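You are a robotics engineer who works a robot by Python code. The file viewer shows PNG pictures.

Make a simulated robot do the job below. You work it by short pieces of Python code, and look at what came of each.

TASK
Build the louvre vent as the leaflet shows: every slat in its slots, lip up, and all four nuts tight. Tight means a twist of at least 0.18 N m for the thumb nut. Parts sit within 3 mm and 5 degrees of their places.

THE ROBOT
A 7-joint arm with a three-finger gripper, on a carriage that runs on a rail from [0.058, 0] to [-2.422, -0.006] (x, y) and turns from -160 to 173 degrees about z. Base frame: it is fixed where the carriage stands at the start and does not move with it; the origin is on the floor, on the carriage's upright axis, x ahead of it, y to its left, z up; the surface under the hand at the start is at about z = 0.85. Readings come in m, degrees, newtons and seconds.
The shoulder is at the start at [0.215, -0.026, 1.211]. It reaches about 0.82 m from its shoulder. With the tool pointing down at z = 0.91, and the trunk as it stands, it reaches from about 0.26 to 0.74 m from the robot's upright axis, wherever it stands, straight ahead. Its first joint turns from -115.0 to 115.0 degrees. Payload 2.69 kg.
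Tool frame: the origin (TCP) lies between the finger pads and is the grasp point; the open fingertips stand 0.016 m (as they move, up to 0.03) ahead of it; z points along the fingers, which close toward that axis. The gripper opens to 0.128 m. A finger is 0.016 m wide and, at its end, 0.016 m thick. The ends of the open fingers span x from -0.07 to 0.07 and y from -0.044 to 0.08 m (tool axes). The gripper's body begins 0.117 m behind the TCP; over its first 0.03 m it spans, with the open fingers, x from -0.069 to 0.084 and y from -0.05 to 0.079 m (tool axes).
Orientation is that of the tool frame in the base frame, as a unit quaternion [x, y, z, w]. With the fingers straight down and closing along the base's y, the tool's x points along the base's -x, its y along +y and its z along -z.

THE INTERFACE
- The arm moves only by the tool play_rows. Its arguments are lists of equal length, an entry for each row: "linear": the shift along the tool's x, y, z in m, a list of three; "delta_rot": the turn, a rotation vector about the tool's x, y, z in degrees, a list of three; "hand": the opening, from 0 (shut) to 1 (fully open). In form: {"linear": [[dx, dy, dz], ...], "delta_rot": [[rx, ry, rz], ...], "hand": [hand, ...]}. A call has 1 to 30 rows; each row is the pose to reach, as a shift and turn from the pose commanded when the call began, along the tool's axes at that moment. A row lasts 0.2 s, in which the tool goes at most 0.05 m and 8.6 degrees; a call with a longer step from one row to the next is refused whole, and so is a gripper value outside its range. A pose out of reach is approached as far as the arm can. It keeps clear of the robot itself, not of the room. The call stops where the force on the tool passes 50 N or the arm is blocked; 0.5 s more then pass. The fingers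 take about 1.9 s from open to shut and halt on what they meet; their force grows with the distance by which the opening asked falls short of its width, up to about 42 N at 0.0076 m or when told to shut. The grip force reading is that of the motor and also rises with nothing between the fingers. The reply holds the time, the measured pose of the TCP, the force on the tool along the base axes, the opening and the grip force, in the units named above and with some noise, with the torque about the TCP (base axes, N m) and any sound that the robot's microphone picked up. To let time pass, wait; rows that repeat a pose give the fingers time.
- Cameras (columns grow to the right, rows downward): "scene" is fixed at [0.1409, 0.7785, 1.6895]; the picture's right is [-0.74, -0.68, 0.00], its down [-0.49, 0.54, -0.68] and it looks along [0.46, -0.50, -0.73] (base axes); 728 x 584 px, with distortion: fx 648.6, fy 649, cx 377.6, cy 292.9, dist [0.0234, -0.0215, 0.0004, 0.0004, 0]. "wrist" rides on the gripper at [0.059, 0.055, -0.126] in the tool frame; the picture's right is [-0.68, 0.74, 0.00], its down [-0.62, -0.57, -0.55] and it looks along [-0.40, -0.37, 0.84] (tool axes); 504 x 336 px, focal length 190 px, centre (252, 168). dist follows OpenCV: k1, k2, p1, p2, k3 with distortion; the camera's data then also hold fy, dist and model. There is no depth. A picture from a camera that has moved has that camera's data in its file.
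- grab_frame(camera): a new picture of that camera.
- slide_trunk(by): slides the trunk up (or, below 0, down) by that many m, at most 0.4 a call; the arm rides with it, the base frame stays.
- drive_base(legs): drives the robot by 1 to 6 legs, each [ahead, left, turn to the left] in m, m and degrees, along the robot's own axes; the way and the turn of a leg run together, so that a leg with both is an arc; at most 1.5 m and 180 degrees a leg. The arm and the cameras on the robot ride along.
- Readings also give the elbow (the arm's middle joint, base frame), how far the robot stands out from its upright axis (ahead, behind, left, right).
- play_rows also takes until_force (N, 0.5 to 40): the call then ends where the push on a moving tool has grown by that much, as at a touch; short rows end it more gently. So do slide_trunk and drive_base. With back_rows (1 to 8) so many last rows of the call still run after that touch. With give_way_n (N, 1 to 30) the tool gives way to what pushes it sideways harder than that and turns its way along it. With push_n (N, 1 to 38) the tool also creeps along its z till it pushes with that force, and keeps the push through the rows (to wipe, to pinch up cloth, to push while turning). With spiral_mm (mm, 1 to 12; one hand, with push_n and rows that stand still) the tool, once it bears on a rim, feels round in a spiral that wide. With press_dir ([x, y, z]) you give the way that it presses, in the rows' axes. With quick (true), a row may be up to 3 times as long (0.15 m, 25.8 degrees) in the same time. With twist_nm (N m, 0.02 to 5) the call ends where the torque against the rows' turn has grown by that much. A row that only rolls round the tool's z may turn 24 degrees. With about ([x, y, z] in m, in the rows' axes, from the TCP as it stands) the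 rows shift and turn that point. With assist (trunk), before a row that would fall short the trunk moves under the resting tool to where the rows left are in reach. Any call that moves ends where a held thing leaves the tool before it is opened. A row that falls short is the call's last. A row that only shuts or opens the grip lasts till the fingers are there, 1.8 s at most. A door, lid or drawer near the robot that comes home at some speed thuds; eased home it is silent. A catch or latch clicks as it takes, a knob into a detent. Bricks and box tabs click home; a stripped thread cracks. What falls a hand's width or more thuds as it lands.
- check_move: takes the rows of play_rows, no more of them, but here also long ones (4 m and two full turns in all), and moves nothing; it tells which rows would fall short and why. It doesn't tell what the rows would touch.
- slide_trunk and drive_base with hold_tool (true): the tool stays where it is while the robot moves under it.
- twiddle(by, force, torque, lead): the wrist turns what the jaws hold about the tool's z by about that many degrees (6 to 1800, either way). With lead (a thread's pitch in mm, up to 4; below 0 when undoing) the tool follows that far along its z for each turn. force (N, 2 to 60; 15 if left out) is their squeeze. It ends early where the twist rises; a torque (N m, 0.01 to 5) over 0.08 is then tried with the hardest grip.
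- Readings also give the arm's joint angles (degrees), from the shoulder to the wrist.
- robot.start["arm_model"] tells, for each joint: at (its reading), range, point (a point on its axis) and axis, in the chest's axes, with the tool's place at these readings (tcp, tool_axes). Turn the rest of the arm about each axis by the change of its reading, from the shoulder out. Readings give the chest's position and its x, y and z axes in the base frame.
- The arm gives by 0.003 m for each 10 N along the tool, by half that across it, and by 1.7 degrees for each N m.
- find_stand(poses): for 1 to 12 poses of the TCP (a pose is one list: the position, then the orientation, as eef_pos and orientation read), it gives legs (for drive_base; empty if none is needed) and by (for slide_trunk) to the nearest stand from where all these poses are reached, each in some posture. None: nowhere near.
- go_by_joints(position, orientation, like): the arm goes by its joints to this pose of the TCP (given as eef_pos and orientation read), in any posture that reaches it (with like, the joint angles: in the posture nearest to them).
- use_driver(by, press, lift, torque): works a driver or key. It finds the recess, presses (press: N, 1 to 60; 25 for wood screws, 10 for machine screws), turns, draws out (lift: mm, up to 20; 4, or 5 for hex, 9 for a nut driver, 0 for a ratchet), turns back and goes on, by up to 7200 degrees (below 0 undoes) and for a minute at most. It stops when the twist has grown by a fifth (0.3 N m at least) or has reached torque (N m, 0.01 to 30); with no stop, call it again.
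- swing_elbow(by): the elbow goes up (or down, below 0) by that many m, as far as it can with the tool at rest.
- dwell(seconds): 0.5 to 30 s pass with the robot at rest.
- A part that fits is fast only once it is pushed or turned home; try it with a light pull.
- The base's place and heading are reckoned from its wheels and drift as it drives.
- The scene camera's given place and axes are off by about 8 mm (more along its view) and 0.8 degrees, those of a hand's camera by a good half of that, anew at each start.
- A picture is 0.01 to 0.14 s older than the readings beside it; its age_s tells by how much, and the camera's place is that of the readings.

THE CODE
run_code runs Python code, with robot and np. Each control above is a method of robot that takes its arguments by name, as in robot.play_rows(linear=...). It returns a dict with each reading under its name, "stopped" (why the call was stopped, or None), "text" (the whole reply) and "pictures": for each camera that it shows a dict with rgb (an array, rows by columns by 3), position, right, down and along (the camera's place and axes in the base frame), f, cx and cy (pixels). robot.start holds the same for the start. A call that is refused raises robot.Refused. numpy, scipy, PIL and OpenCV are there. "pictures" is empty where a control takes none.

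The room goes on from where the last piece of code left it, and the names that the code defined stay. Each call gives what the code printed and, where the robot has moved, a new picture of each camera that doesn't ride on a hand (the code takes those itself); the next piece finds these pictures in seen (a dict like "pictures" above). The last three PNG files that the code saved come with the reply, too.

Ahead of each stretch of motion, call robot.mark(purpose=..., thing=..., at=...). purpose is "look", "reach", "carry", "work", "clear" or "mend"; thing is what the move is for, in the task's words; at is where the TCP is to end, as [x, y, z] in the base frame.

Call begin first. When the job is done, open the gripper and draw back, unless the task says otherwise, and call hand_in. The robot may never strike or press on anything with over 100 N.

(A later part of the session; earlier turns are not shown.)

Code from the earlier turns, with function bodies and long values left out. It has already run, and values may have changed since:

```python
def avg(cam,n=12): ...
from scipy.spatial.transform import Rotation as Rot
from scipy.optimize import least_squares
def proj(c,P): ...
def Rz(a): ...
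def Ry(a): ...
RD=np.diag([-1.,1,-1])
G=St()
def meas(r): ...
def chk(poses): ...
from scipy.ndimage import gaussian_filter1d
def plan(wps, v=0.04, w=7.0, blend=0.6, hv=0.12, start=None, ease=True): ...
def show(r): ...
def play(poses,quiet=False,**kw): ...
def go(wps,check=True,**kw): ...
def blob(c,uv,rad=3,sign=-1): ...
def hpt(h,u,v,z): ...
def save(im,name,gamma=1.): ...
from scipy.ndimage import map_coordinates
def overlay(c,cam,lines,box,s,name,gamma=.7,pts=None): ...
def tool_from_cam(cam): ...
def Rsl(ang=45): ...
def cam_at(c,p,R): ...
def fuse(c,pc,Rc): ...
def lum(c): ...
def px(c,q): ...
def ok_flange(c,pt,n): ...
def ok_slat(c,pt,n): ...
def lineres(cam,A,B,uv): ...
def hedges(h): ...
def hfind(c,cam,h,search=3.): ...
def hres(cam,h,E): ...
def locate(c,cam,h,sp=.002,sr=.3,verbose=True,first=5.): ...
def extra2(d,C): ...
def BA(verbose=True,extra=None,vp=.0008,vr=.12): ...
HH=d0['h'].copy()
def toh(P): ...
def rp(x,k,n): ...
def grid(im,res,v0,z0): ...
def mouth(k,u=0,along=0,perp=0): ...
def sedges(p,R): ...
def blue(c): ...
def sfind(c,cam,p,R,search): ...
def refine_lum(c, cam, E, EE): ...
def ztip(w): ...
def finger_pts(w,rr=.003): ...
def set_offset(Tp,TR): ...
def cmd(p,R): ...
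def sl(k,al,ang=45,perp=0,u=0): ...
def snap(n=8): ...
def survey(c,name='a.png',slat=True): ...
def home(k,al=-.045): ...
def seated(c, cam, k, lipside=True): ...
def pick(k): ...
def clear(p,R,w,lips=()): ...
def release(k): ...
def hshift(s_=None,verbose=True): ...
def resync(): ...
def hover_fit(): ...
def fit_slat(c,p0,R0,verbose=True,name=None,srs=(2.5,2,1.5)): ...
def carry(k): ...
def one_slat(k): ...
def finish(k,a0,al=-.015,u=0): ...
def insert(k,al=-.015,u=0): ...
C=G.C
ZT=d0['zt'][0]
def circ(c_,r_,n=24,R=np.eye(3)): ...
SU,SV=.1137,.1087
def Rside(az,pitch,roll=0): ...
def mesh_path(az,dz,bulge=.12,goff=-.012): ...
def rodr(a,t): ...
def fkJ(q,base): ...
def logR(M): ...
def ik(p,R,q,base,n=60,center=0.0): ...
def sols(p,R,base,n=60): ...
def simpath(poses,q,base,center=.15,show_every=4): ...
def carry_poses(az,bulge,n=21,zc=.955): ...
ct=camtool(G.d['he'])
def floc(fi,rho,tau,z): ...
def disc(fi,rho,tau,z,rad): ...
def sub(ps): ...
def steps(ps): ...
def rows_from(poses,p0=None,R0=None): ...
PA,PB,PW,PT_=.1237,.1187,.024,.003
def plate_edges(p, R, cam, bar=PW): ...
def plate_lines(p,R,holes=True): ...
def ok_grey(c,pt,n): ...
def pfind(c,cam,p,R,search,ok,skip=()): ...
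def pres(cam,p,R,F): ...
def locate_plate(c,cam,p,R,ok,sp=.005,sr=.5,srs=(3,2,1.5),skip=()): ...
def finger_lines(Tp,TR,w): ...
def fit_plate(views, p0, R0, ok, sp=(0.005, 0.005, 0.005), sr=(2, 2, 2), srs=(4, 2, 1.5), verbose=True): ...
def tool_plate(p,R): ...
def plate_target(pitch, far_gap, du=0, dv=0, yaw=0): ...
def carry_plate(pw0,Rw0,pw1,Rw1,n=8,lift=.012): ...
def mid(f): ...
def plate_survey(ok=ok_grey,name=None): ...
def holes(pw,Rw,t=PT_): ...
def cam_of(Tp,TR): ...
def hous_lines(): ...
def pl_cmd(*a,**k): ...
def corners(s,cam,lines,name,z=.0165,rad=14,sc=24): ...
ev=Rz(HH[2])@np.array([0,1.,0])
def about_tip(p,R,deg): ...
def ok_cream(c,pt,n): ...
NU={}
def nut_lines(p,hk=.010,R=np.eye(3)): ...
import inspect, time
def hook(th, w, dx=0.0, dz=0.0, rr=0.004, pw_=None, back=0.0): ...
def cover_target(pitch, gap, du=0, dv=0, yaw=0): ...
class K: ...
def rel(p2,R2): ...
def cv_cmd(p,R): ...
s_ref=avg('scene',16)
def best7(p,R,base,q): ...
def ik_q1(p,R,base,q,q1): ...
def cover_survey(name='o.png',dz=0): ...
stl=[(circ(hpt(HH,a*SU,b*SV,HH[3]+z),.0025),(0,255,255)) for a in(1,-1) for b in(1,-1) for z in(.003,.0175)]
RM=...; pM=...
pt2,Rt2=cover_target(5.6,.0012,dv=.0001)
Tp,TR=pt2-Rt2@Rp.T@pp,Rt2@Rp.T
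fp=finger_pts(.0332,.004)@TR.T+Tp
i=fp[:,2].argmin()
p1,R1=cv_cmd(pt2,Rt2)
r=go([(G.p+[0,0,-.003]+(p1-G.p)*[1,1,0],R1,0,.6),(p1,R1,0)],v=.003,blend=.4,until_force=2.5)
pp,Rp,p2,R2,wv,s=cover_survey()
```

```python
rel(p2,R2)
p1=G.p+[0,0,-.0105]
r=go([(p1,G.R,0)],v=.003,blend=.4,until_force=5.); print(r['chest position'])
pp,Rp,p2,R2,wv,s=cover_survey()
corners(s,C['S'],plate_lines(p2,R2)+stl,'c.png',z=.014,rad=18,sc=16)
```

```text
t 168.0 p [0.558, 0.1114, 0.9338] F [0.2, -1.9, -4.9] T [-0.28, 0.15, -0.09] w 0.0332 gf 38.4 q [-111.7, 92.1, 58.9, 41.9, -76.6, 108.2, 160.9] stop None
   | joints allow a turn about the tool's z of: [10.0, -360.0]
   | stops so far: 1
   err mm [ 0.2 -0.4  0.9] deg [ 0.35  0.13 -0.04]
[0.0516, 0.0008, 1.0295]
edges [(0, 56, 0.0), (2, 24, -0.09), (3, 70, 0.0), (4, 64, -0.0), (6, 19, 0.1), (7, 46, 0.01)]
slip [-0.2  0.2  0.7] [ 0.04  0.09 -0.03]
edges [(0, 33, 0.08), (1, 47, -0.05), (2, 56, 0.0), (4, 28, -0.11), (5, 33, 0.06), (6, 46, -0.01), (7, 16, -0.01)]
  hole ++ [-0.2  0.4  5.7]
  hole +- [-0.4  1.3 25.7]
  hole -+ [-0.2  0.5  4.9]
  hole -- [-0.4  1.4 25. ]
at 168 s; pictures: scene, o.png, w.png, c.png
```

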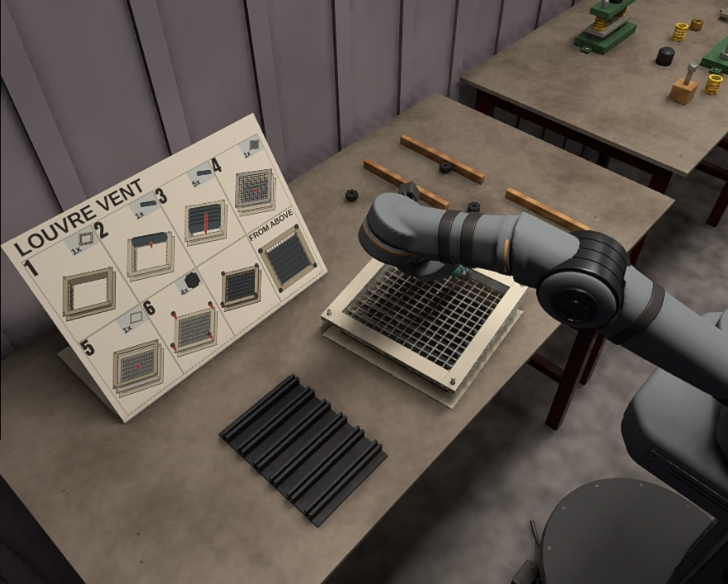

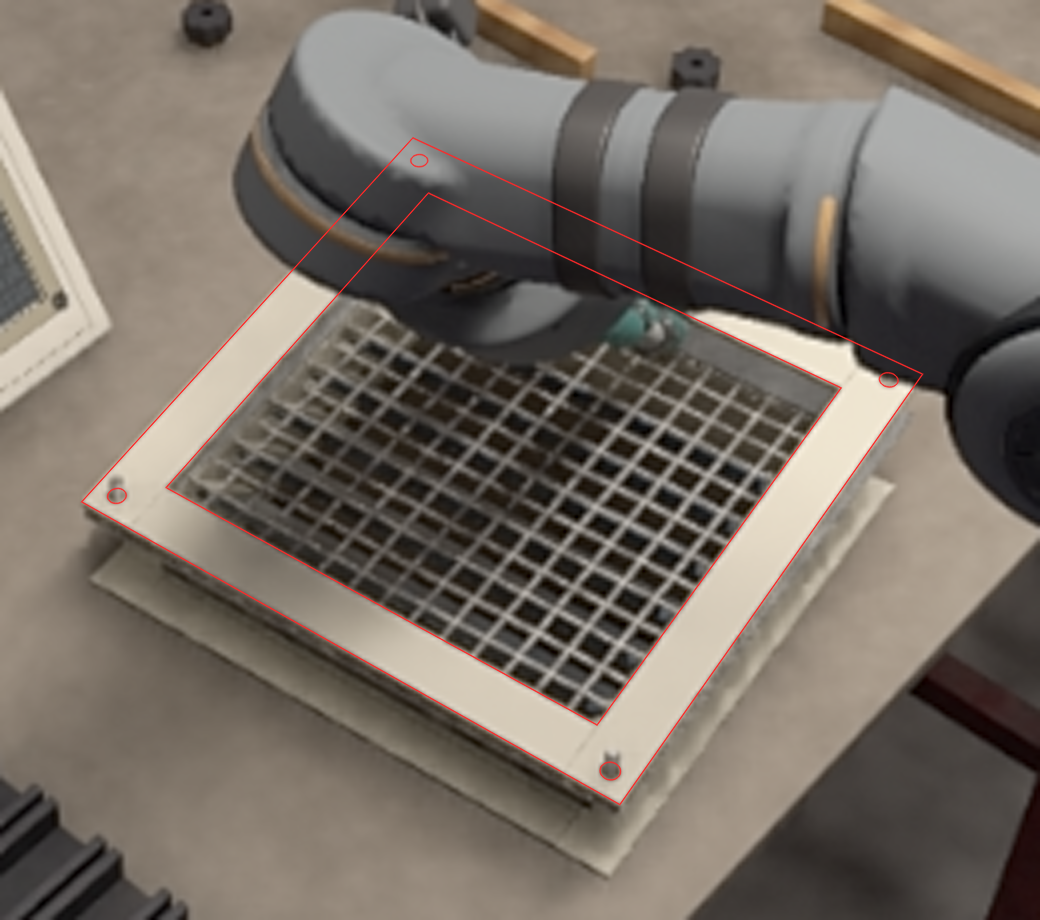

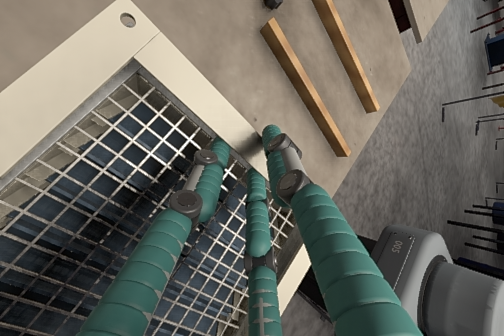

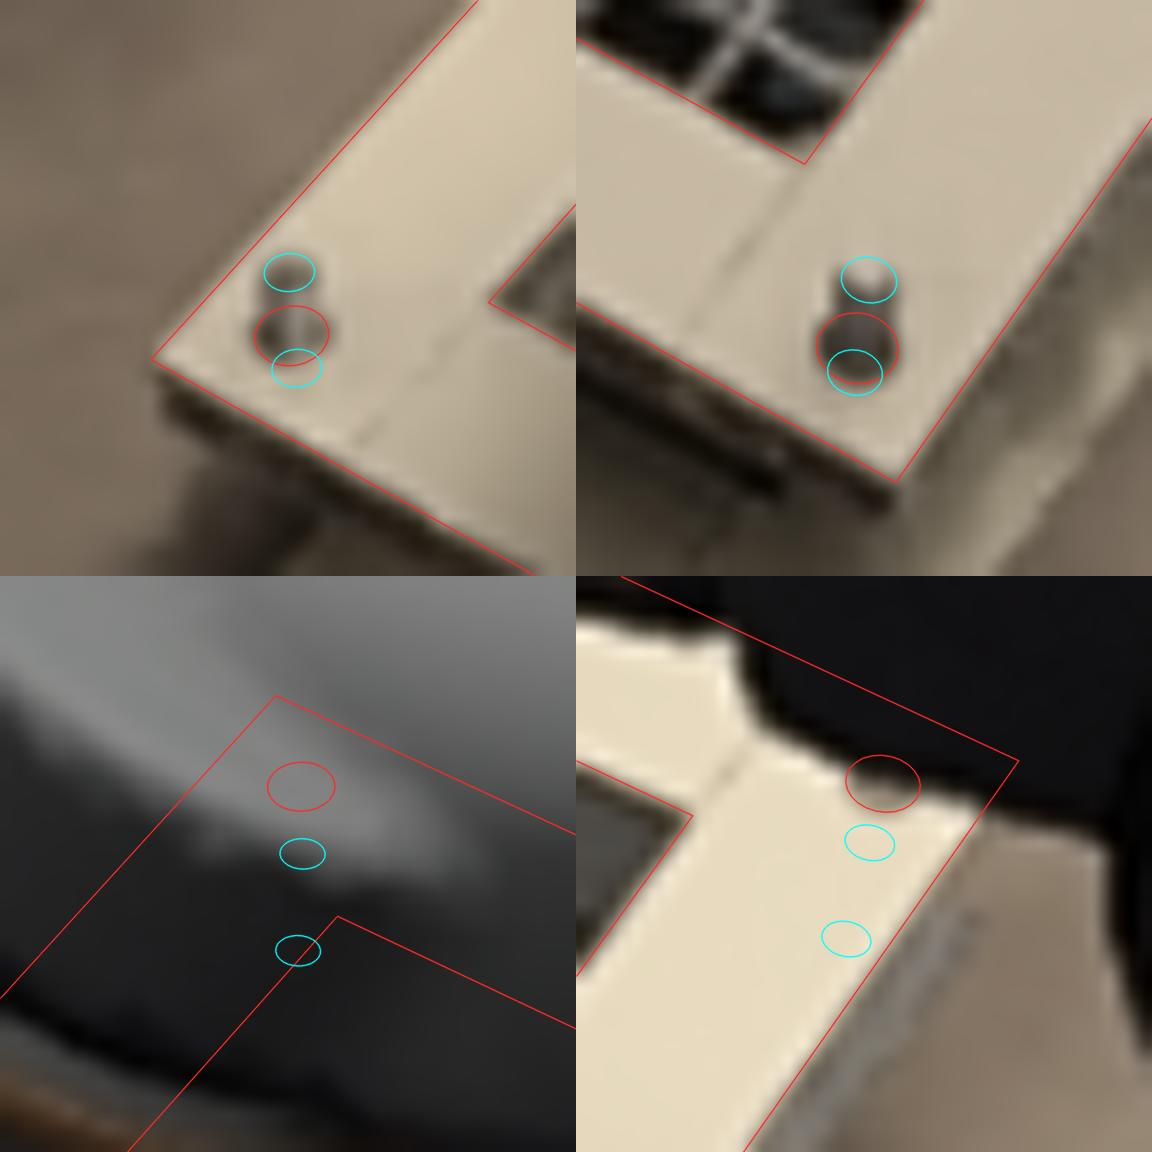

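```python
evw=np.array(ev); print(evw)
p0_=G.p.copy(); pend=p0_+evw*.009+[0,0,.003]
robot.mark(purpose='clear',thing='cover frame',at=pend.round(4).tolist())
ps=[(p0_-evw*.001,G.R,.225),(p0_-evw*.001,G.R,.255),(p0_,G.R,.285),(p0_+evw*.001,G.R,.31),(p0_+evw*.0025,G.R,.31),(p0_+evw*.004+[0,0,.0005],G.R,.31),(p0_+evw*.0065+[0,0,.0015],G.R,.31),(pend,G.R,.31)]
print(chk(ps)); r=play(ps)
time.sleep(.3); wv=snap(8); s=avg('scene',12)
p2,R2=fit_plate([(s,C['S'],.5)],hpt(HH,0,0,HH[3]+.006),Rz(HH[2]),ok_cream,sp=(.003,.003,.001),sr=(1,.3,1),srs=(4,2.5,1.5)); e=holes(p2,R2)
overlay(s,C['S'],plate_lines(p2,R2),(300,190,560,420),4,'o.png'); overlay(wv,cam_of(G.p,G.R),[],(0,0,400,336),2.6,'w.png')
```

```text
[-0.1215  0.9926  0.    ]
every row is in reach
t 170.3 p [0.5553, 0.1204, 0.9346] F [-1.1, 0.6, 0.7] T [-0.03, 0.0, 0.01] w 0.0396 gf 0.1 q [-111.7, 90.9, 58.8, 42.1, -77.3, 109.1, 161.4] stop None
   | joints allow a turn about the tool's z of: [10.0, -360.0]
   | stops so far: 1
   err mm [-1.4 -0.3 -1.3] deg [-0.11 -0.03  0.25]
edges [(0, 28, 0.02), (1, 44, -0.04), (2, 53, -0.04), (3, 15, -0.63), (4, 26, -0.0), (5, 30, 0.07), (6, 41, 0.05), (7, 17, 0.13)]
  hole ++ [ 0.  -0.1  4.3]
  hole +- [ 0.3 -0.1  3.5]
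  hole -+ [ 0.  -0.4  4.3]
  hole -- [ 0.3 -0.4  3.5]
at 170 s; pictures: scene, o.png, w.png
```

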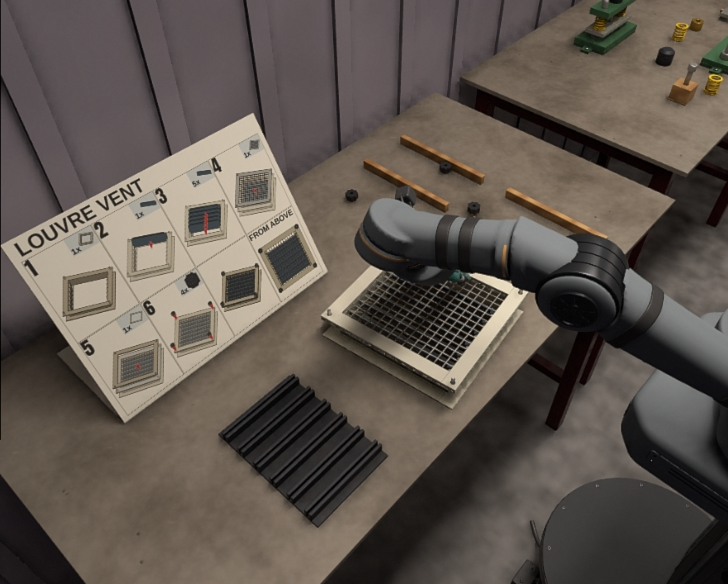

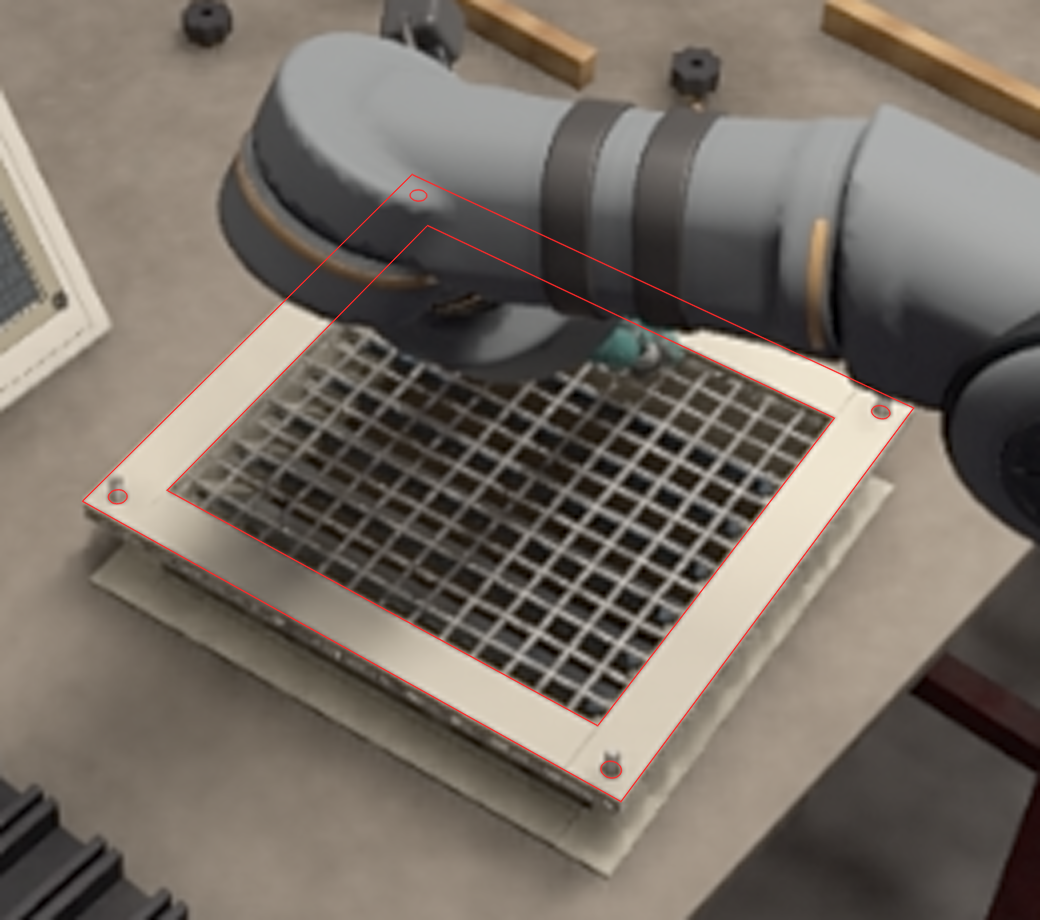

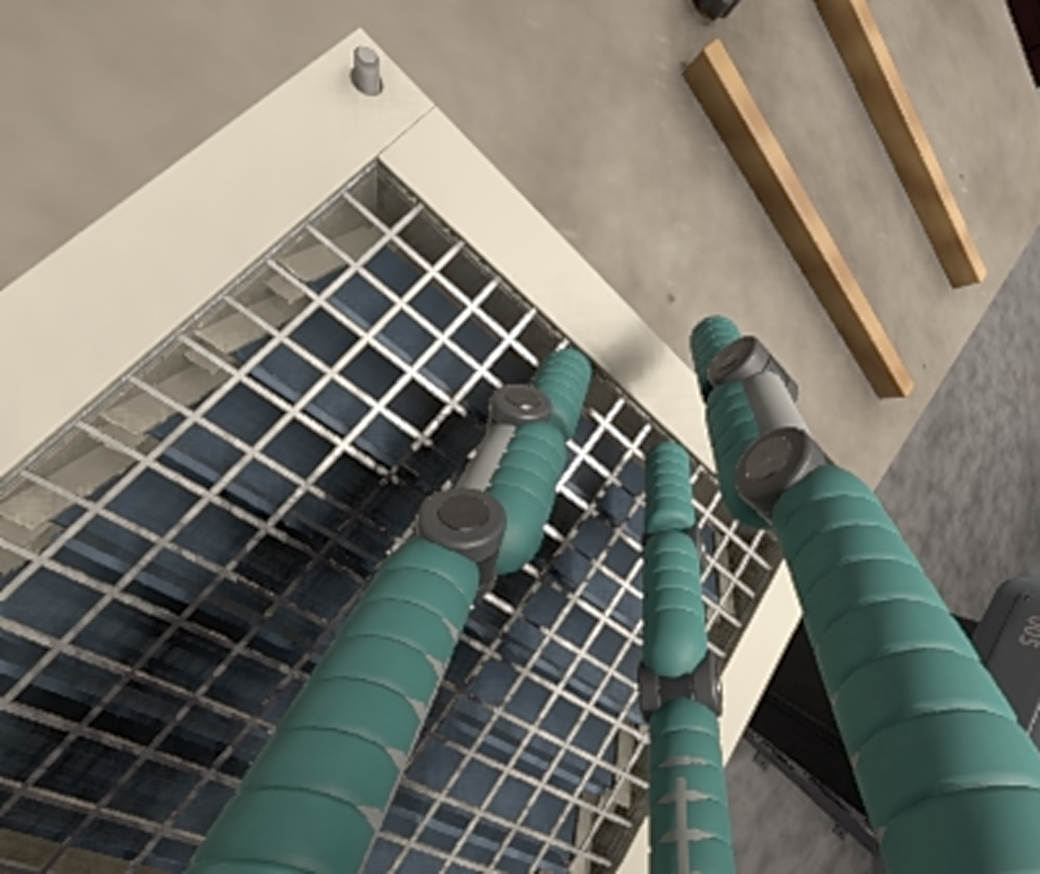

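```python
qn=np.array(G.last['joint angles']); bU=(0.052,-1.49,1.22)
ST={(a,b):hpt(HH,a*SU,b*SV,HH[3]+.0175) for a in(1,-1) for b in(1,-1)}
qnat=np.array([0,10,55,85,0,45,-60.])
for k,(p,_) in NU.items(): print(k,p)
for nm,p in [('near',[.6566,-.0909,.885]),('mid',[.7509,.0068,.885]),('bat',[.7787,-.158,.885]),('far',[.8611,.0412,.885])]+[(k,v+[0,0,.033]) for k,v in ST.items()]:
    q,e_,pts,sv=ik(np.array(p),Rz(30)@RD,qnat,bU,center=.1); print(nm,np.round(p,3),q.round(0),round(e_,4))
for nm,p in [('bat',[.7787,-.158,.885]),('far',[.8611,.0412,.885])]:
    az=np.degrees(np.arctan2(p[1],p[0]-.11))
    for ln in (0,5,10,15,20,25):
        R=Rz(az)@Ry(-ln)@Rz(30-az)@RD; pp_=np.array([p[0],p[1],.860])-R[:,2]*.025
        q,e_,pts,sv=ik(pp_,R,qnat,(.052,-1.49,1.2),center=.1); print(nm,ln,q.round(0),round(e_,4))
```

```text
far [0.8611 0.0412 0.8678]
bat [ 0.7787 -0.1581  0.8679]
near [ 0.6566 -0.0909  0.868 ]
near [ 0.657 -0.091  0.885] [ -2.  14.  56.  96.  -8.  33. -52.] 0.0
mid [0.751 0.007 0.885] [ -5.   4.  69.  61. -16.  58. -46.] 0.0
bat [ 0.779 -0.158  0.885] [ 12.  -0.  89.  16. -26.  89. -69.] 0.0038
far [0.861 0.041 0.885] [  4. -11.  92.   8. -26.  91. -50.] 0.0588
(1, 1) [0.645 0.319 0.947] [-33.   1.  57.  71. -16.  60. -15.] 0.0
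(1, -1) [0.671 0.103 0.947] [-17.   7.  48.  92. -12.  46. -33.] 0.0
(-1, 1) [0.419 0.291 0.947] [-52.  11.  32. 135.  -4.  15.   6.] 0.0
(-1, -1) [0.446 0.075 0.947] [-44.  50.  28. 147.  -1.   5. -39.] 0.0041
bat 0 [ 12.  -0.  87.  16. -27.  92. -71.] 0.0027
bat 5 [  8.   5.  72.  49. -17.  63. -62.] 0.0
bat 10 [  5.   9.  66.  65. -11.  46. -58.] 0.0
bat 15 [  2.  13.  62.  76.  -6.  31. -56.] 0.0
bat 20 [  1.  15.  59.  86.   1.  18. -56.] 0.0
bat 25 [  7.   7.  57.  95.  16.   3. -62.] 0.0
far 0 [  3. -10.  89.  10. -27.  93. -51.] 0.0569
far 5 [  3. -11.  90.   8. -26.  89. -50.] 0.0366
far 10 [  3.  -9.  91.   7. -25.  84. -48.] 0.0169
far 15 [ -6.   2.  79.  37. -15.  58. -43.] 0.0
far 20 [-10.   7.  71.  56.  -9.  38. -39.] 0.0
far 25 [-13.  11.  67.  68.  -2.  22. -38.] 0.0
at 170 s; pictures: none, as the robot has not moved
```

```python
for cz in(1.03,1.08,1.12,1.16):
    print('chest',cz)
    for nm,p in [('near',[.6566,-.0909,.885]),('mid',[.7509,.0068,.885]),('mid+',[.7509,.0068,.92])]+[(k,v+[0,0,.033]) for k,v in ST.items()]:
        q,e_,pts,sv=ik(np.array(p),Rz(30)@RD,qnat,(.052,-1.49,cz),center=.1); print('  ',nm,q.round(0),round(e_,4),round(sv,3),pts[3].round(2))
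```

```text
chest 1.03
   near [  1.   9.  31.  90. -19.  69. -61.] 0.0 0.068 [ 0.44 -0.05  1.26]
   mid [ -3.   1.  52.  51. -28.  93. -57.] 0.0 0.035 [0.52 0.   1.18]
   mid+ [ -2.  -0.  52.  42. -33. 104. -62.] 0.0 0.027 [0.52 0.   1.18]
   (1, 1) [-31.  -2.  46.  48. -33. 105. -31.] 0.0 0.032 [0.44 0.2  1.21]
   (1, -1) [-13.   2.  31.  75. -26.  88. -46.] 0.0 0.057 [0.44 0.06 1.26]
   (-1, 1) [-49.   6.   3. 118. -19.  70.  -8.] 0.0 0.09 [0.26 0.15 1.32]
   (-1, -1) [-21.  13. -13. 134. -19.  69. -42.] 0.0 0.104 [0.23 0.05 1.32]
chest 1.08
   near [  0.  11.  36.  95. -15.  57. -58.] 0.0 0.07 [ 0.46 -0.05  1.29]
   mid [ -4.   2.  54.  58. -23.  80. -53.] 0.0 0.042 [0.52 0.01 1.22]
   mid+ [ -3.   1.  52.  54. -26.  89. -56.] 0.0 0.038 [0.52 0.01 1.23]
   (1, 1) [-31.  -1.  46.  60. -26.  89. -25.] 0.0 0.043 [0.44 0.2  1.26]
   (1, -1) [-15.   4.  34.  83. -21.  75. -41.] 0.0 0.063 [0.45 0.07 1.3 ]
   (-1, 1) [-50.   7.   8. 125. -15.  55.  -4.] 0.0 0.09 [0.27 0.16 1.36]
   (-1, -1) [-23.  15.  -7. 143. -14.  52. -38.] 0.0 0.092 [0.26 0.06 1.37]
chest 1.12
   near [ -1.  12.  41.  97. -13.  49. -56.] 0.0 0.071 [ 0.48 -0.05  1.31]
   mid [ -4.   3.  57.  61. -20.  72. -50.] 0.0 0.045 [0.53 0.01 1.25]
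   mid+ [ -4.   2.  54.  59. -22.  79. -52.] 0.0 0.042 [0.52 0.01 1.26]
   (1, 1) [-32.  -1.  48.  65. -22.  79. -21.] 0.0 0.048 [0.45 0.2  1.29]
   (1, -1) [-15.   5.  37.  88. -18.  65. -39.] 0.0 0.065 [0.46 0.07 1.33]
   (-1, 1) [-51.   9.  13. 130. -11.  43.  -1.] 0.0 0.088 [0.29 0.18 1.39]
   (-1, -1) [-26.  20.   1. 147.  -9.  37. -36.] 0.0064 0.074 [0.29 0.07 1.41]
chest 1.16
   near [ -1.  13.  46.  98. -11.  42. -54.] 0.0 0.071 [ 0.5  -0.05  1.33]
   mid [ -5.   3.  62.  62. -18.  66. -48.] 0.0 0.046 [0.54 0.01 1.27]
   mid+ [ -4.   3.  58.  62. -20.  71. -50.] 0.0 0.045 [0.53 0.01 1.28]
   (1, 1) [-32.  -0.  51.  69. -19.  70. -18.] 0.0 0.051 [0.46 0.21 1.31]
   (1, -1) [-16.   6.  41.  91. -15.  57. -36.] 0.0 0.067 [0.48 0.07 1.35]
   (-1, 1) [-51.  10.  20. 133.  -8.  31.   2.] 0.0 0.07 [0.31 0.2  1.42]
   (-1, -1) [-36.  39.  12. 147.  -6.  23. -40.] 0.0139 0.051 [0.33 0.08 1.43]
at 170 s; pictures: none, as the robot has not moved
```

```python
bU=(0.052,-1.49,1.0295+.05)
pN=np.array([.6566,-.0909,.925]); RN=Rz(60)@RD
qg,e_,_,_=ik(pN,RN,qnat,bU,center=.1); print(qg.round(0))
for f in np.linspace(0,1,11):
    p,R,J,pts=fkJ(qn*(1-f)+qg*f,bU); fp=finger_pts(.04,.004)@R.T+p
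    print(round(f,1),p.round(3),'low',fp[:,2].min().round(3),'lean',np.degrees(np.arccos(-R[2,2])).round(0))
```

```text
[  5.   4.  32.  92. -18.  66. -89.]
0.0 [0.555 0.121 0.985] low 0.949 lean 43.0
0.1 [0.578 0.117 0.974] low 0.933 lean 39.0
0.2 [0.599 0.108 0.965] low 0.921 lean 35.0
0.3 [0.62  0.094 0.955] low 0.914 lean 31.0
0.4 [0.637 0.077 0.947] low 0.911 lean 26.0
0.5 [0.652 0.055 0.94 ] low 0.903 lean 22.0
0.6 [0.662 0.03  0.934] low 0.897 lean 17.0
0.7 [0.669 0.003 0.93 ] low 0.894 lean 13.0
0.8 [ 0.67  -0.027  0.927] low 0.894 lean 8.0
0.9 [ 0.666 -0.059  0.925] low 0.894 lean 4.0
code101:7: RuntimeWarning: invalid value encountered in arccos
  print(round(f,1),p.round(3),'low',fp[:,2].min().round(3),'lean',np.degrees(np.arccos(-R[2,2])).round(0))
1.0 [ 0.657 -0.091  0.925] low 0.895 lean nan
at 170 s; pictures: none, as the robot has not moved
```

```python
def clear_path(qa,qb,b,w):
    m1=m2=9
    for f in np.linspace(0,1,41):
        p,R,J,pts=fkJ(qa*(1-f)+qb*f,b); fp=finger_pts(w,.004)@R.T+p
        m1=min(m1,min(np.linalg.norm(fp-v,axis=1).min() for v in ST.values()))
        h=np.array([toh(x) for x in fp[::7]]); ins=(abs(h[:,0])<PA+.005)&(abs(h[:,1])<PB+.005)
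        if ins.any(): m2=min(m2,h[ins,2].min()-.006)
    return round(m1,3),round(m2,3)
for up in(.05,.06):
    for hz in(.93,.945):
        bU=(0.052,-1.49,1.0295+up); qg,_,_,_=ik(np.array([.6566,-.0909,hz]),RN,qnat,bU,center=.1); print(up,hz,clear_path(qn,qg,bU,.04))
```

```text
0.05 0.93 (np.float64(0.024), np.float64(0.01))
0.05 0.945 (np.float64(0.027), np.float64(0.017))
0.06 0.93 (np.float64(0.026), np.float64(0.016))
0.06 0.945 (np.float64(0.03), np.float64(0.022))
at 170 s; pictures: none, as the robot has not moved
```

```python
robot.mark(purpose='clear',thing='cover frame',at=(G.p+[0,0,.06]).round(4).tolist())
r=robot.slide_trunk(by=.06); G.last=r; show(r); print(r['chest position'])
qn=np.array(r['joint angles']); bU=(0.052,-1.49,r['chest position'][2])
pN=np.array([.6566,-.0909,.93]); qg,_,_,_=ik(pN,RN,qnat,bU,center=.1); cl=clear_path(qn,qg,bU,.04); print(cl,qg.round(0))
G.p,G.R=meas(r)
if cl[0]>.015 and cl[1]>.012:
    robot.mark(purpose='reach',thing='thumb nut',at=[.6566,-.0909,.885])
    r=robot.go_by_joints(position=pN.tolist(),orientation=Rot.from_matrix(RN).as_quat().tolist(),like=qg.tolist()); G.last=r; show(r); print(r['chest position'])
    G.p,G.R=pN.copy(),RN
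    time.sleep(.3); wv=snap(8); s=avg('scene',12)
    overlay(wv,cam_of(G.p,G.R),nut_lines(NU['near'][0])+[(l,(0,255,255)) for l in finger_lines(G.p,G.R,.0396)],(170,90,330,250),6,'o.png'); save(wv['f32'],'w.png',.8)
```

```text
t 171.6 p [0.5557, 0.12, 0.9961] F [0.1, 0.2, 0.1] T [-0.01, -0.01, 0.03] w 0.0396 gf 0.0 q [-111.3, 90.5, 58.3, 42.5, -77.3, 109.1, 161.3] stop None
   | stops so far: 1
[0.0517, -0.0007, 1.0856]
(np.float64(0.026), np.float64(0.015)) [  5.   4.  32.  92. -18.  66. -89.]
t 176.7 p [0.6565, -0.0905, 0.9294] F [0.2, 0.2, -0.6] T [-0.04, 0.0, 0.03] w 0.0396 gf 0.0 q [5.7, 2.9, 32.2, 92.7, -17.5, 64.4, -87.6] stop None
   | stops so far: 1
[0.052, -0.0, 1.0895]
at 177 s; pictures: scene, o.png, w.png
```

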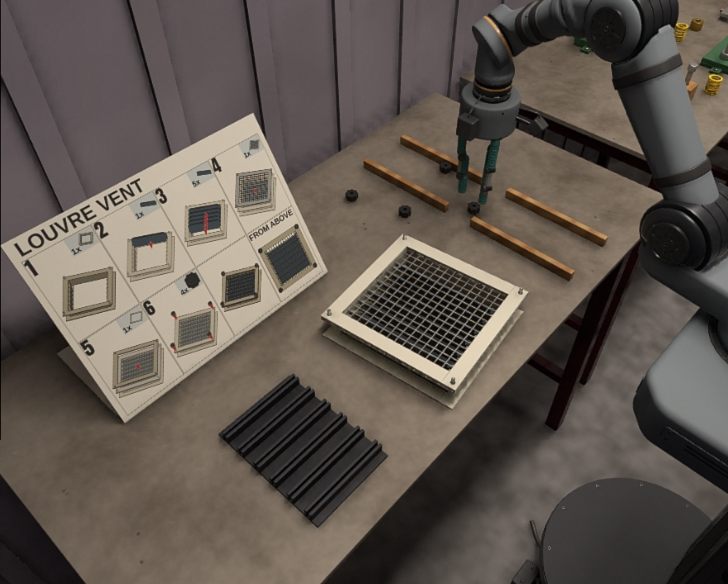

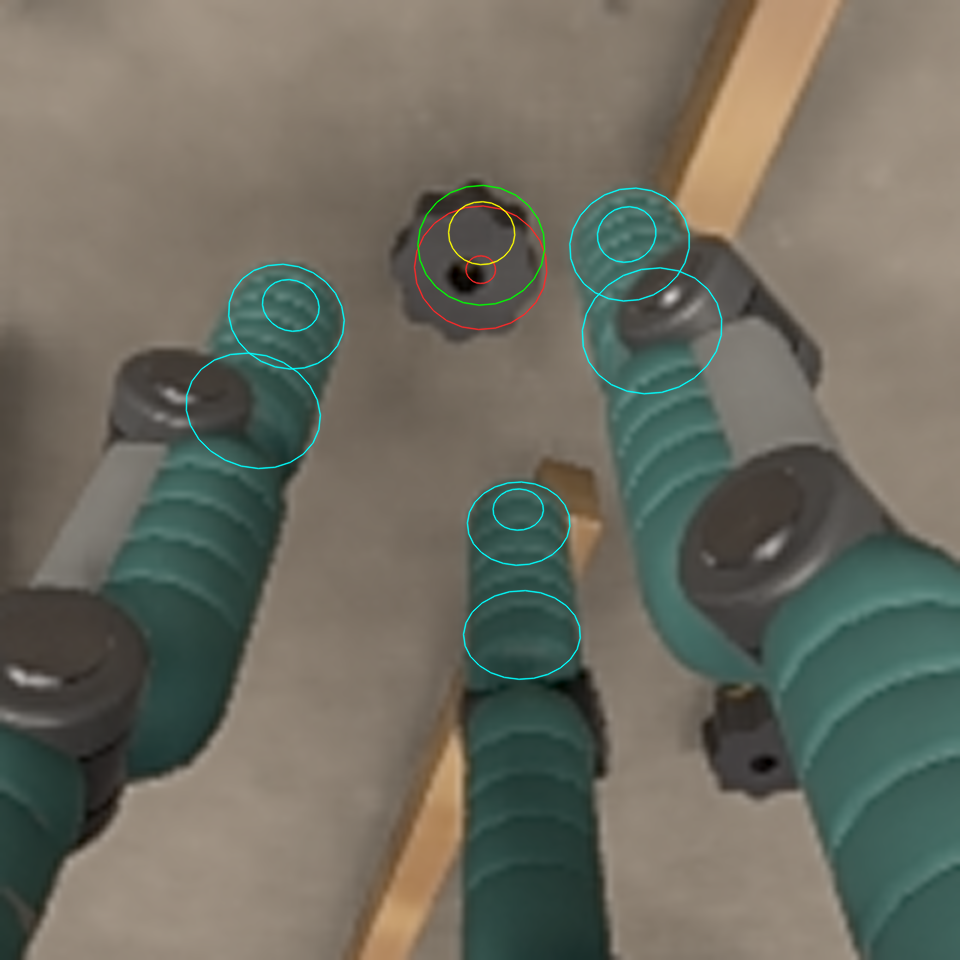

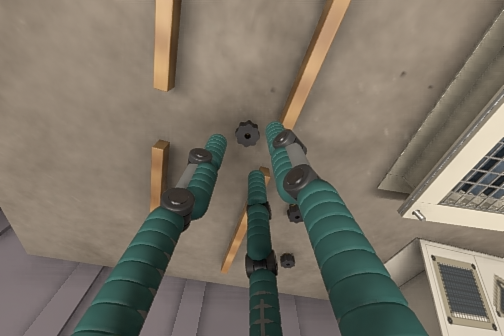

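```python
NS=dict(r0=.0112,rc=.0103,rl=.0028,hk=.0105)
def nut_outline(yaw,S=NS,n=160):
    a=np.linspace(0,2*np.pi,n,endpoint=False); d=(a+np.pi/8)%(np.pi/4)-np.pi/8
    q=S['rl']**2-(S['rc']*np.sin(d))**2
    r_=np.maximum(S['r0'],np.where(q>0,S['rc']*np.cos(d)+np.sqrt(np.maximum(q,0)),0))
    return np.c_[r_*np.cos(a+yaw),r_*np.sin(a+yaw),0*a]
def nut_sil(cam,p,R,yaw,c0,ang,S=NS):
    o=nut_outline(yaw,S); best=np.zeros(len(ang))
    for h in np.linspace(0,S['hk'],5):
        uv=proj(cam,(o-[0,0,h])@R.T+p)-c0; a=np.arctan2(uv[:,1],uv[:,0]); r_=np.hypot(*uv.T); i=np.argsort(a)
        best=np.maximum(best,np.interp(ang,a[i],r_[i],period=2*np.pi))
    return best
def nut_edge(c,cam,p,R,yaw,search,S=NS):
    img=lum(c); c0=proj(cam,p-R[:,2]*S['hk']/2)[0]; ang=np.linspace(-np.pi,np.pi,72,endpoint=False); r0_=nut_sil(cam,p,R,yaw,c0,ang,S)
    ts=np.arange(-search-1.5,search+1.51,.1); A=[];Rr=[]
    for a,rr in zip(ang,r0_):
        n=np.array([np.cos(a),np.sin(a)]); q=c0+(rr+ts)[:,None]*n
        g=np.gradient(gaussian_filter1d(map_coordinates(img,[q[:,1],q[:,0]],order=1),3))*10; j=15+np.argmax(g[15:-15])
        if g[j]<6 or j in(15,len(ts)-16): continue
        w_=np.clip(g[j-10:j+11]-.5*g[j],0,None); t=(w_*ts[j-10:j+11]).sum()/w_.sum()
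        o=px(c,c0+(rr+t+2)*n); i_=px(c,c0+(rr+t-1.5)*n)
        if o[1]>o[0]+2 or i_[1]>i_[0]+8 or o[0]<o[2]+4: continue
        A.append(a);Rr.append(rr+t)
    return c0,np.array(A),np.array(Rr)
def nut_fit(c,cam,p,R=np.eye(3),sz=.0002,hole=True,shape=False,verbose=True):
    # p: middle of the nut's top; R[:,2] points up out of it
    p=np.array(p,float); uv=None
    if hole:
        g=gaussian_filter(c['f32'].mean(2),1.); g=g-gaussian_filter(c['f32'].mean(2),3.); u,v=proj(cam,p)[0].round().astype(int); W_=g[v-5:v+6,u-5:u+6]; k=np.unravel_index(W_.argmin(),W_.shape)
        uv=blob(c,(u-5+k[1],v-5+k[0]),rad=4)
        p=p+R@np.r_[least_squares(lambda x:proj(cam,p+R@np.r_[x,0])[0]-uv,np.zeros(2),x_scale=.001).x,0]
    ph=p.copy(); c0,A,Rr=nut_edge(c,cam,p,R,0,2.5)
    yaw=min(np.radians(np.arange(0,45,2.)),key=lambda y:np.minimum((nut_sil(cam,p,R,y,c0,A)-Rr)**2,2).sum())
    x=np.array([0,0,0,yaw]+([NS['r0'],NS['rc']+NS['rl'],NS['hk']] if shape else []))
    Sx=lambda x:dict(r0=x[4],rc=x[5]-NS['rl'],rl=NS['rl'],hk=x[6]) if shape else NS
    for sr in(1.5,1.):
        c0,A,Rr=nut_edge(c,cam,p+R@x[:3],R,x[3],sr,Sx(x))
        f=lambda x:np.r_[(nut_sil(cam,p+R@x[:3],R,x[3],c0,A,Sx(x))-Rr)/.3,x[2]/sz,(proj(cam,p+R@x[:3])[0]-uv)/.15 if hole else []]
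        s_=least_squares(f,x,loss='soft_l1',x_scale=[.001]*3+[.1]+[.001]*(3*shape),diff_step=None); x=s_.x
    if verbose: print('nut',len(A),'pts mad px',(np.median(abs(s_.fun[:len(A)]))*.3).round(2),'outline-hole mm',(x[:3]*1000).round(2),'yaw',np.degrees(x[3]).round(0),x[4:].round(4))
    return p+R@x[:3],x[3],Sx(x)
def nut_draw(p,yaw,R=np.eye(3)):
    o=nut_outline(yaw); o=np.vstack([o,o[:1]]); return [o@R.T+p,((o-[0,0,NS['hk']])@R.T+p,(0,255,0)),circ(p,.0025,R=R)]
from scipy.ndimage import gaussian_filter
cam=cam_of(G.p,G.R)
pn,yw,S_=nut_fit(wv,cam,NU['near'][0],shape=True); print(pn,S_)
NS.update(S_)
u,v=proj(cam,pn)[0].round().astype(int); overlay(wv,cam,nut_draw(pn,yw),(u-20,v-22,u+20,v+18),24,'o.png')
```

```text
nut 72 pts mad px 0.12 outline-hole mm [-0.18 -0.08  0.01] yaw 8.0 [0.0112 0.0129 0.0119]
[ 0.6587 -0.093   0.868 ] {'r0': np.float64(0.011160952083842506), 'rc': np.float64(0.010054073993523645), 'rl': 0.0028, 'hk': np.float64(0.011902853603208915)}
at 177 s; pictures: o.png
```

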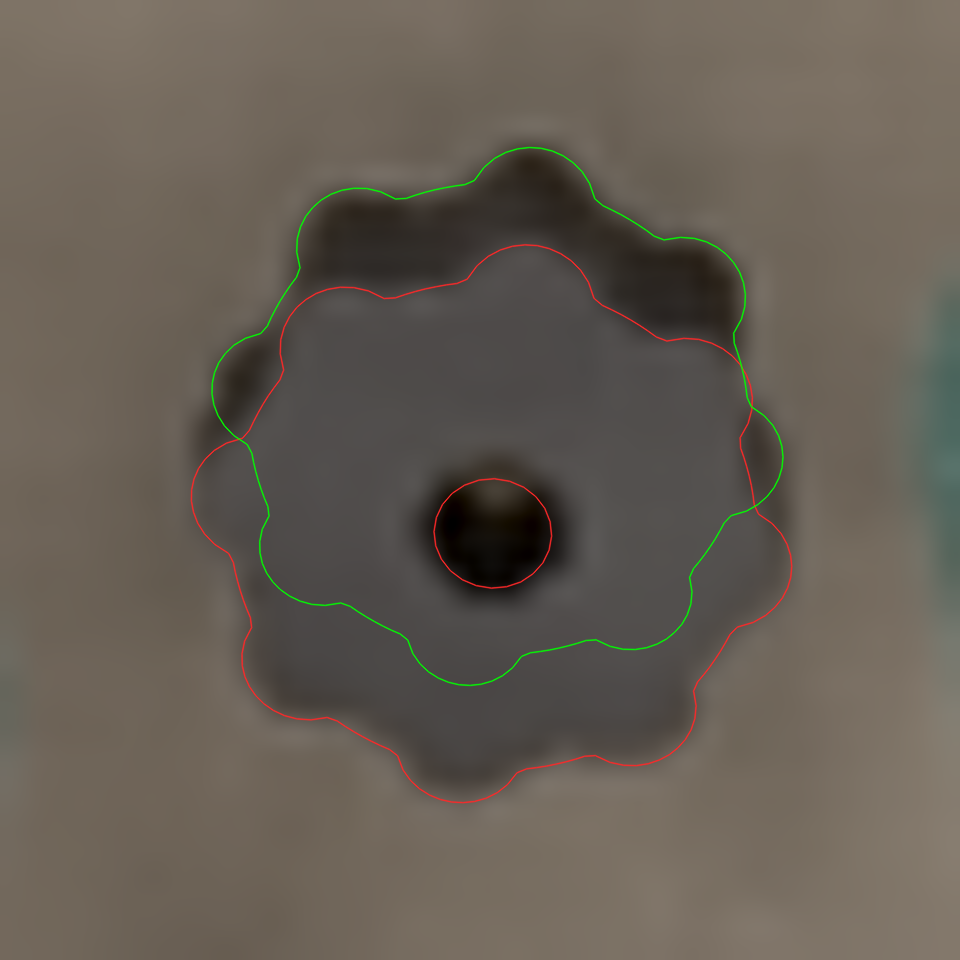

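```python
ZG=ZT+.004+ztip(.026)
OFF=np.r_[(NU['near'][0]-pn)[:2],0]; print(OFF)
Rg=Rz(53)@RD; pg=np.array([pn[0],pn[1],ZG])
robot.mark(purpose='reach',thing='thumb nut',at=pg.round(4).tolist())
ps=plan([(pg+[0,0,.02],Rg,.29),(pg,Rg,.27,.6)],v=.02,blend=.5)+[(pg,Rg,.155)]
r=play(ps)
time.sleep(.2); wv=snap(8)
up=np.diag([1,-1,-1.])
def in_hand(wv,guess=None,sz=.0008):
    g=np.array([0,0,ztip(.026)+.004-.0163]) if guess is None else guess
    return nut_fit(wv,ct,g,up,sz=sz)
nh,yh,_=in_hand(wv); print('in hand',nh)
u,v=proj(ct,nh)[0].round().astype(int); overlay(wv,ct,nut_draw(nh,yh,up),(u-32,v-32,u+32,v+32),15,'o.png')
if .02<r['grip_width']<.029:
    key=(-1,-1); Rs=Rz(80)@RD; psv=ST[key]-OFF+[0,0,.018+.0163+nh[2]]
    robot.mark(purpose='carry',thing='thumb nut',at=(psv-[0,0,.018]).round(4).tolist())
    r=go([(pg+[0,0,.04],Rg,None,.7),(pg*.75+psv*.25+[0,0,.055],Rz(60)@RD,None),(pg*.12+psv*.88+[0,0,.018],Rz(77)@RD,None),(psv,Rs,None,.6)],v=.04,blend=.7)
    time.sleep(.3); wv=snap(12); s=avg('scene',12); save(wv['f32'],'w.png',.8)
```

```text
[-0.0021  0.0021  0.    ]
t 178.9 p [0.6594, -0.0924, 0.8832] F [0.5, -0.5, 0.5] T [-0.01, 0.0, -0.02] w 0.0247 gf 19.5 q [4.5, 4.7, 37.5, 95.3, -14.7, 55.0, -78.4] stop None
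   | joints allow a turn about the tool's z of: [270.0, -100.0]
   | stops so far: 1
   err mm [ 0.7  0.6 -1.9] deg [0.   0.   0.08]
nut 24 pts mad px 0.12 outline-hole mm [ 0.14 -0.24  0.23] yaw 4.0 []
in hand [-0.0005 -0.0006  0.0169]
t 181.5 p [0.4456, 0.0716, 0.9638] F [-0.5, -0.1, 0.7] T [0.04, -0.01, 0.03] w 0.0247 gf 19.6 q [-11.8, -3.7, -8.4, 141.9, -14.4, 54.4, -80.3] stop None
   | joints allow a turn about the tool's z of: [280.0, -110.0]
   | stops so far: 1
   err mm [-2.1 -1.7 -1.4] deg [ 0.03  0.32 -0.14]
at 182 s; pictures: scene, o.png, w.png
```

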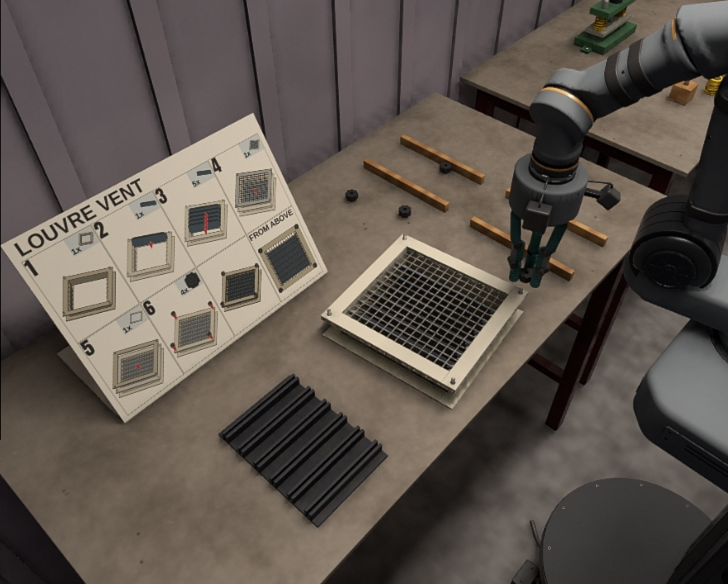

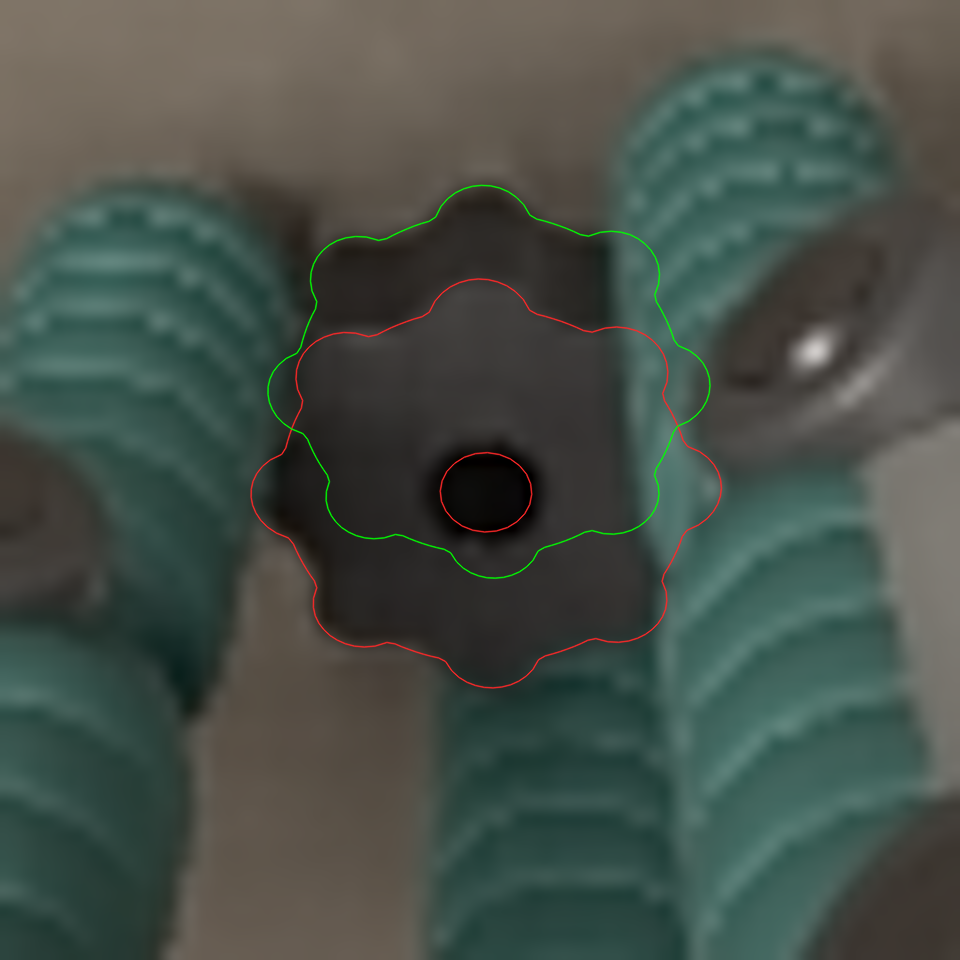

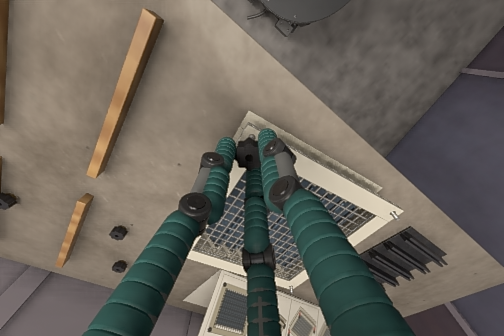

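```python
pCv,RCv=fit_plate([(s,C['S'],.5)],hpt(HH,0,0,HH[3]+.006),Rz(HH[2]),ok_cream,sp=(.003,.003,.001),sr=(.02,.02,1),srs=(3,1.5)); e=holes(pCv,RCv)
h_,_=hshift(s)
nh,yh,_=in_hand(wv,nh); print('in hand',nh)
cam=locate_plate(wv,cam_of(G.p+OFF,G.R),pCv,RCv,ok_cream,sp=.002,sr=.3,srs=(4,2.5,1.5))
Tp,TR=tool_from_cam(cam); set_offset(Tp,TR)
nb=Tp+TR@(nh+[0,0,.0163]); print('nut bottom - stud tip',((nb-ST[key])*1000).round(1))
def stud_lines(key): return [(circ(hpt(HH,key[0]*SU,key[1]*SV,HH[3]+z),.0025),(0,255,255)) for z in(.0065,.0175)]
u,v=proj(cam,ST[key])[0].round().astype(int)
overlay(wv,cam,plate_lines(pCv,RCv)+stud_lines(key)+nut_draw(Tp+TR@nh,yh,TR@up),(u-30,v-28,u+30,v+42),14,'o.png')
u,v=proj(C['S'],ST[key])[0].round().astype(int)
overlay(s,C['S'],plate_lines(pCv,RCv)+stud_lines(key)+nut_draw(Tp+TR@nh,yh,TR@up)+[(circ(nb,.007),(255,255,0))],(u-22,v-28,u+22,v+16),22,'c.png')
```

```text
edges [(0, 49, 0.06), (1, 65, -0.02), (2, 50, -0.08), (3, 51, -0.04), (4, 41, 0.03), (5, 53, 0.12), (6, 39, 0.03), (7, 49, -0.08)]
  hole ++ [ 0.2 -0.6  3.6]
  hole +- [ 0.3 -0.6  3.6]
  hole -+ [ 0.2 -0.7  3.6]
  hole -- [ 0.3 -0.7  3.6]
housing shift mm/deg [ 4.57 -4.82] -0.02 [48, 65, 49, 51, 41, 53, 34, 48]
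nut 29 pts mad px 0.11 outline-hole mm [-0.43 -0.67 -0.64] yaw 48.0 []
in hand [-0.0007 -0.0008  0.0175]
edges [(0, 29, np.float64(0.1)), (1, 30, np.float64(-0.05)), (2, 58, np.float64(-0.02)), (4, 29, np.float64(-0.11)), (5, 22, np.float64(0.11)), (6, 37, np.float64(0.03)), (7, 14, np.float64(-0.03))]
true-cmd mm [-2.9 -1.4 -0.5] [ 0.01  0.08 -0.2 ]
nut bottom - stud tip [ 0.1 -3.  16.9]
at 182 s; pictures: o.png, c.png
```

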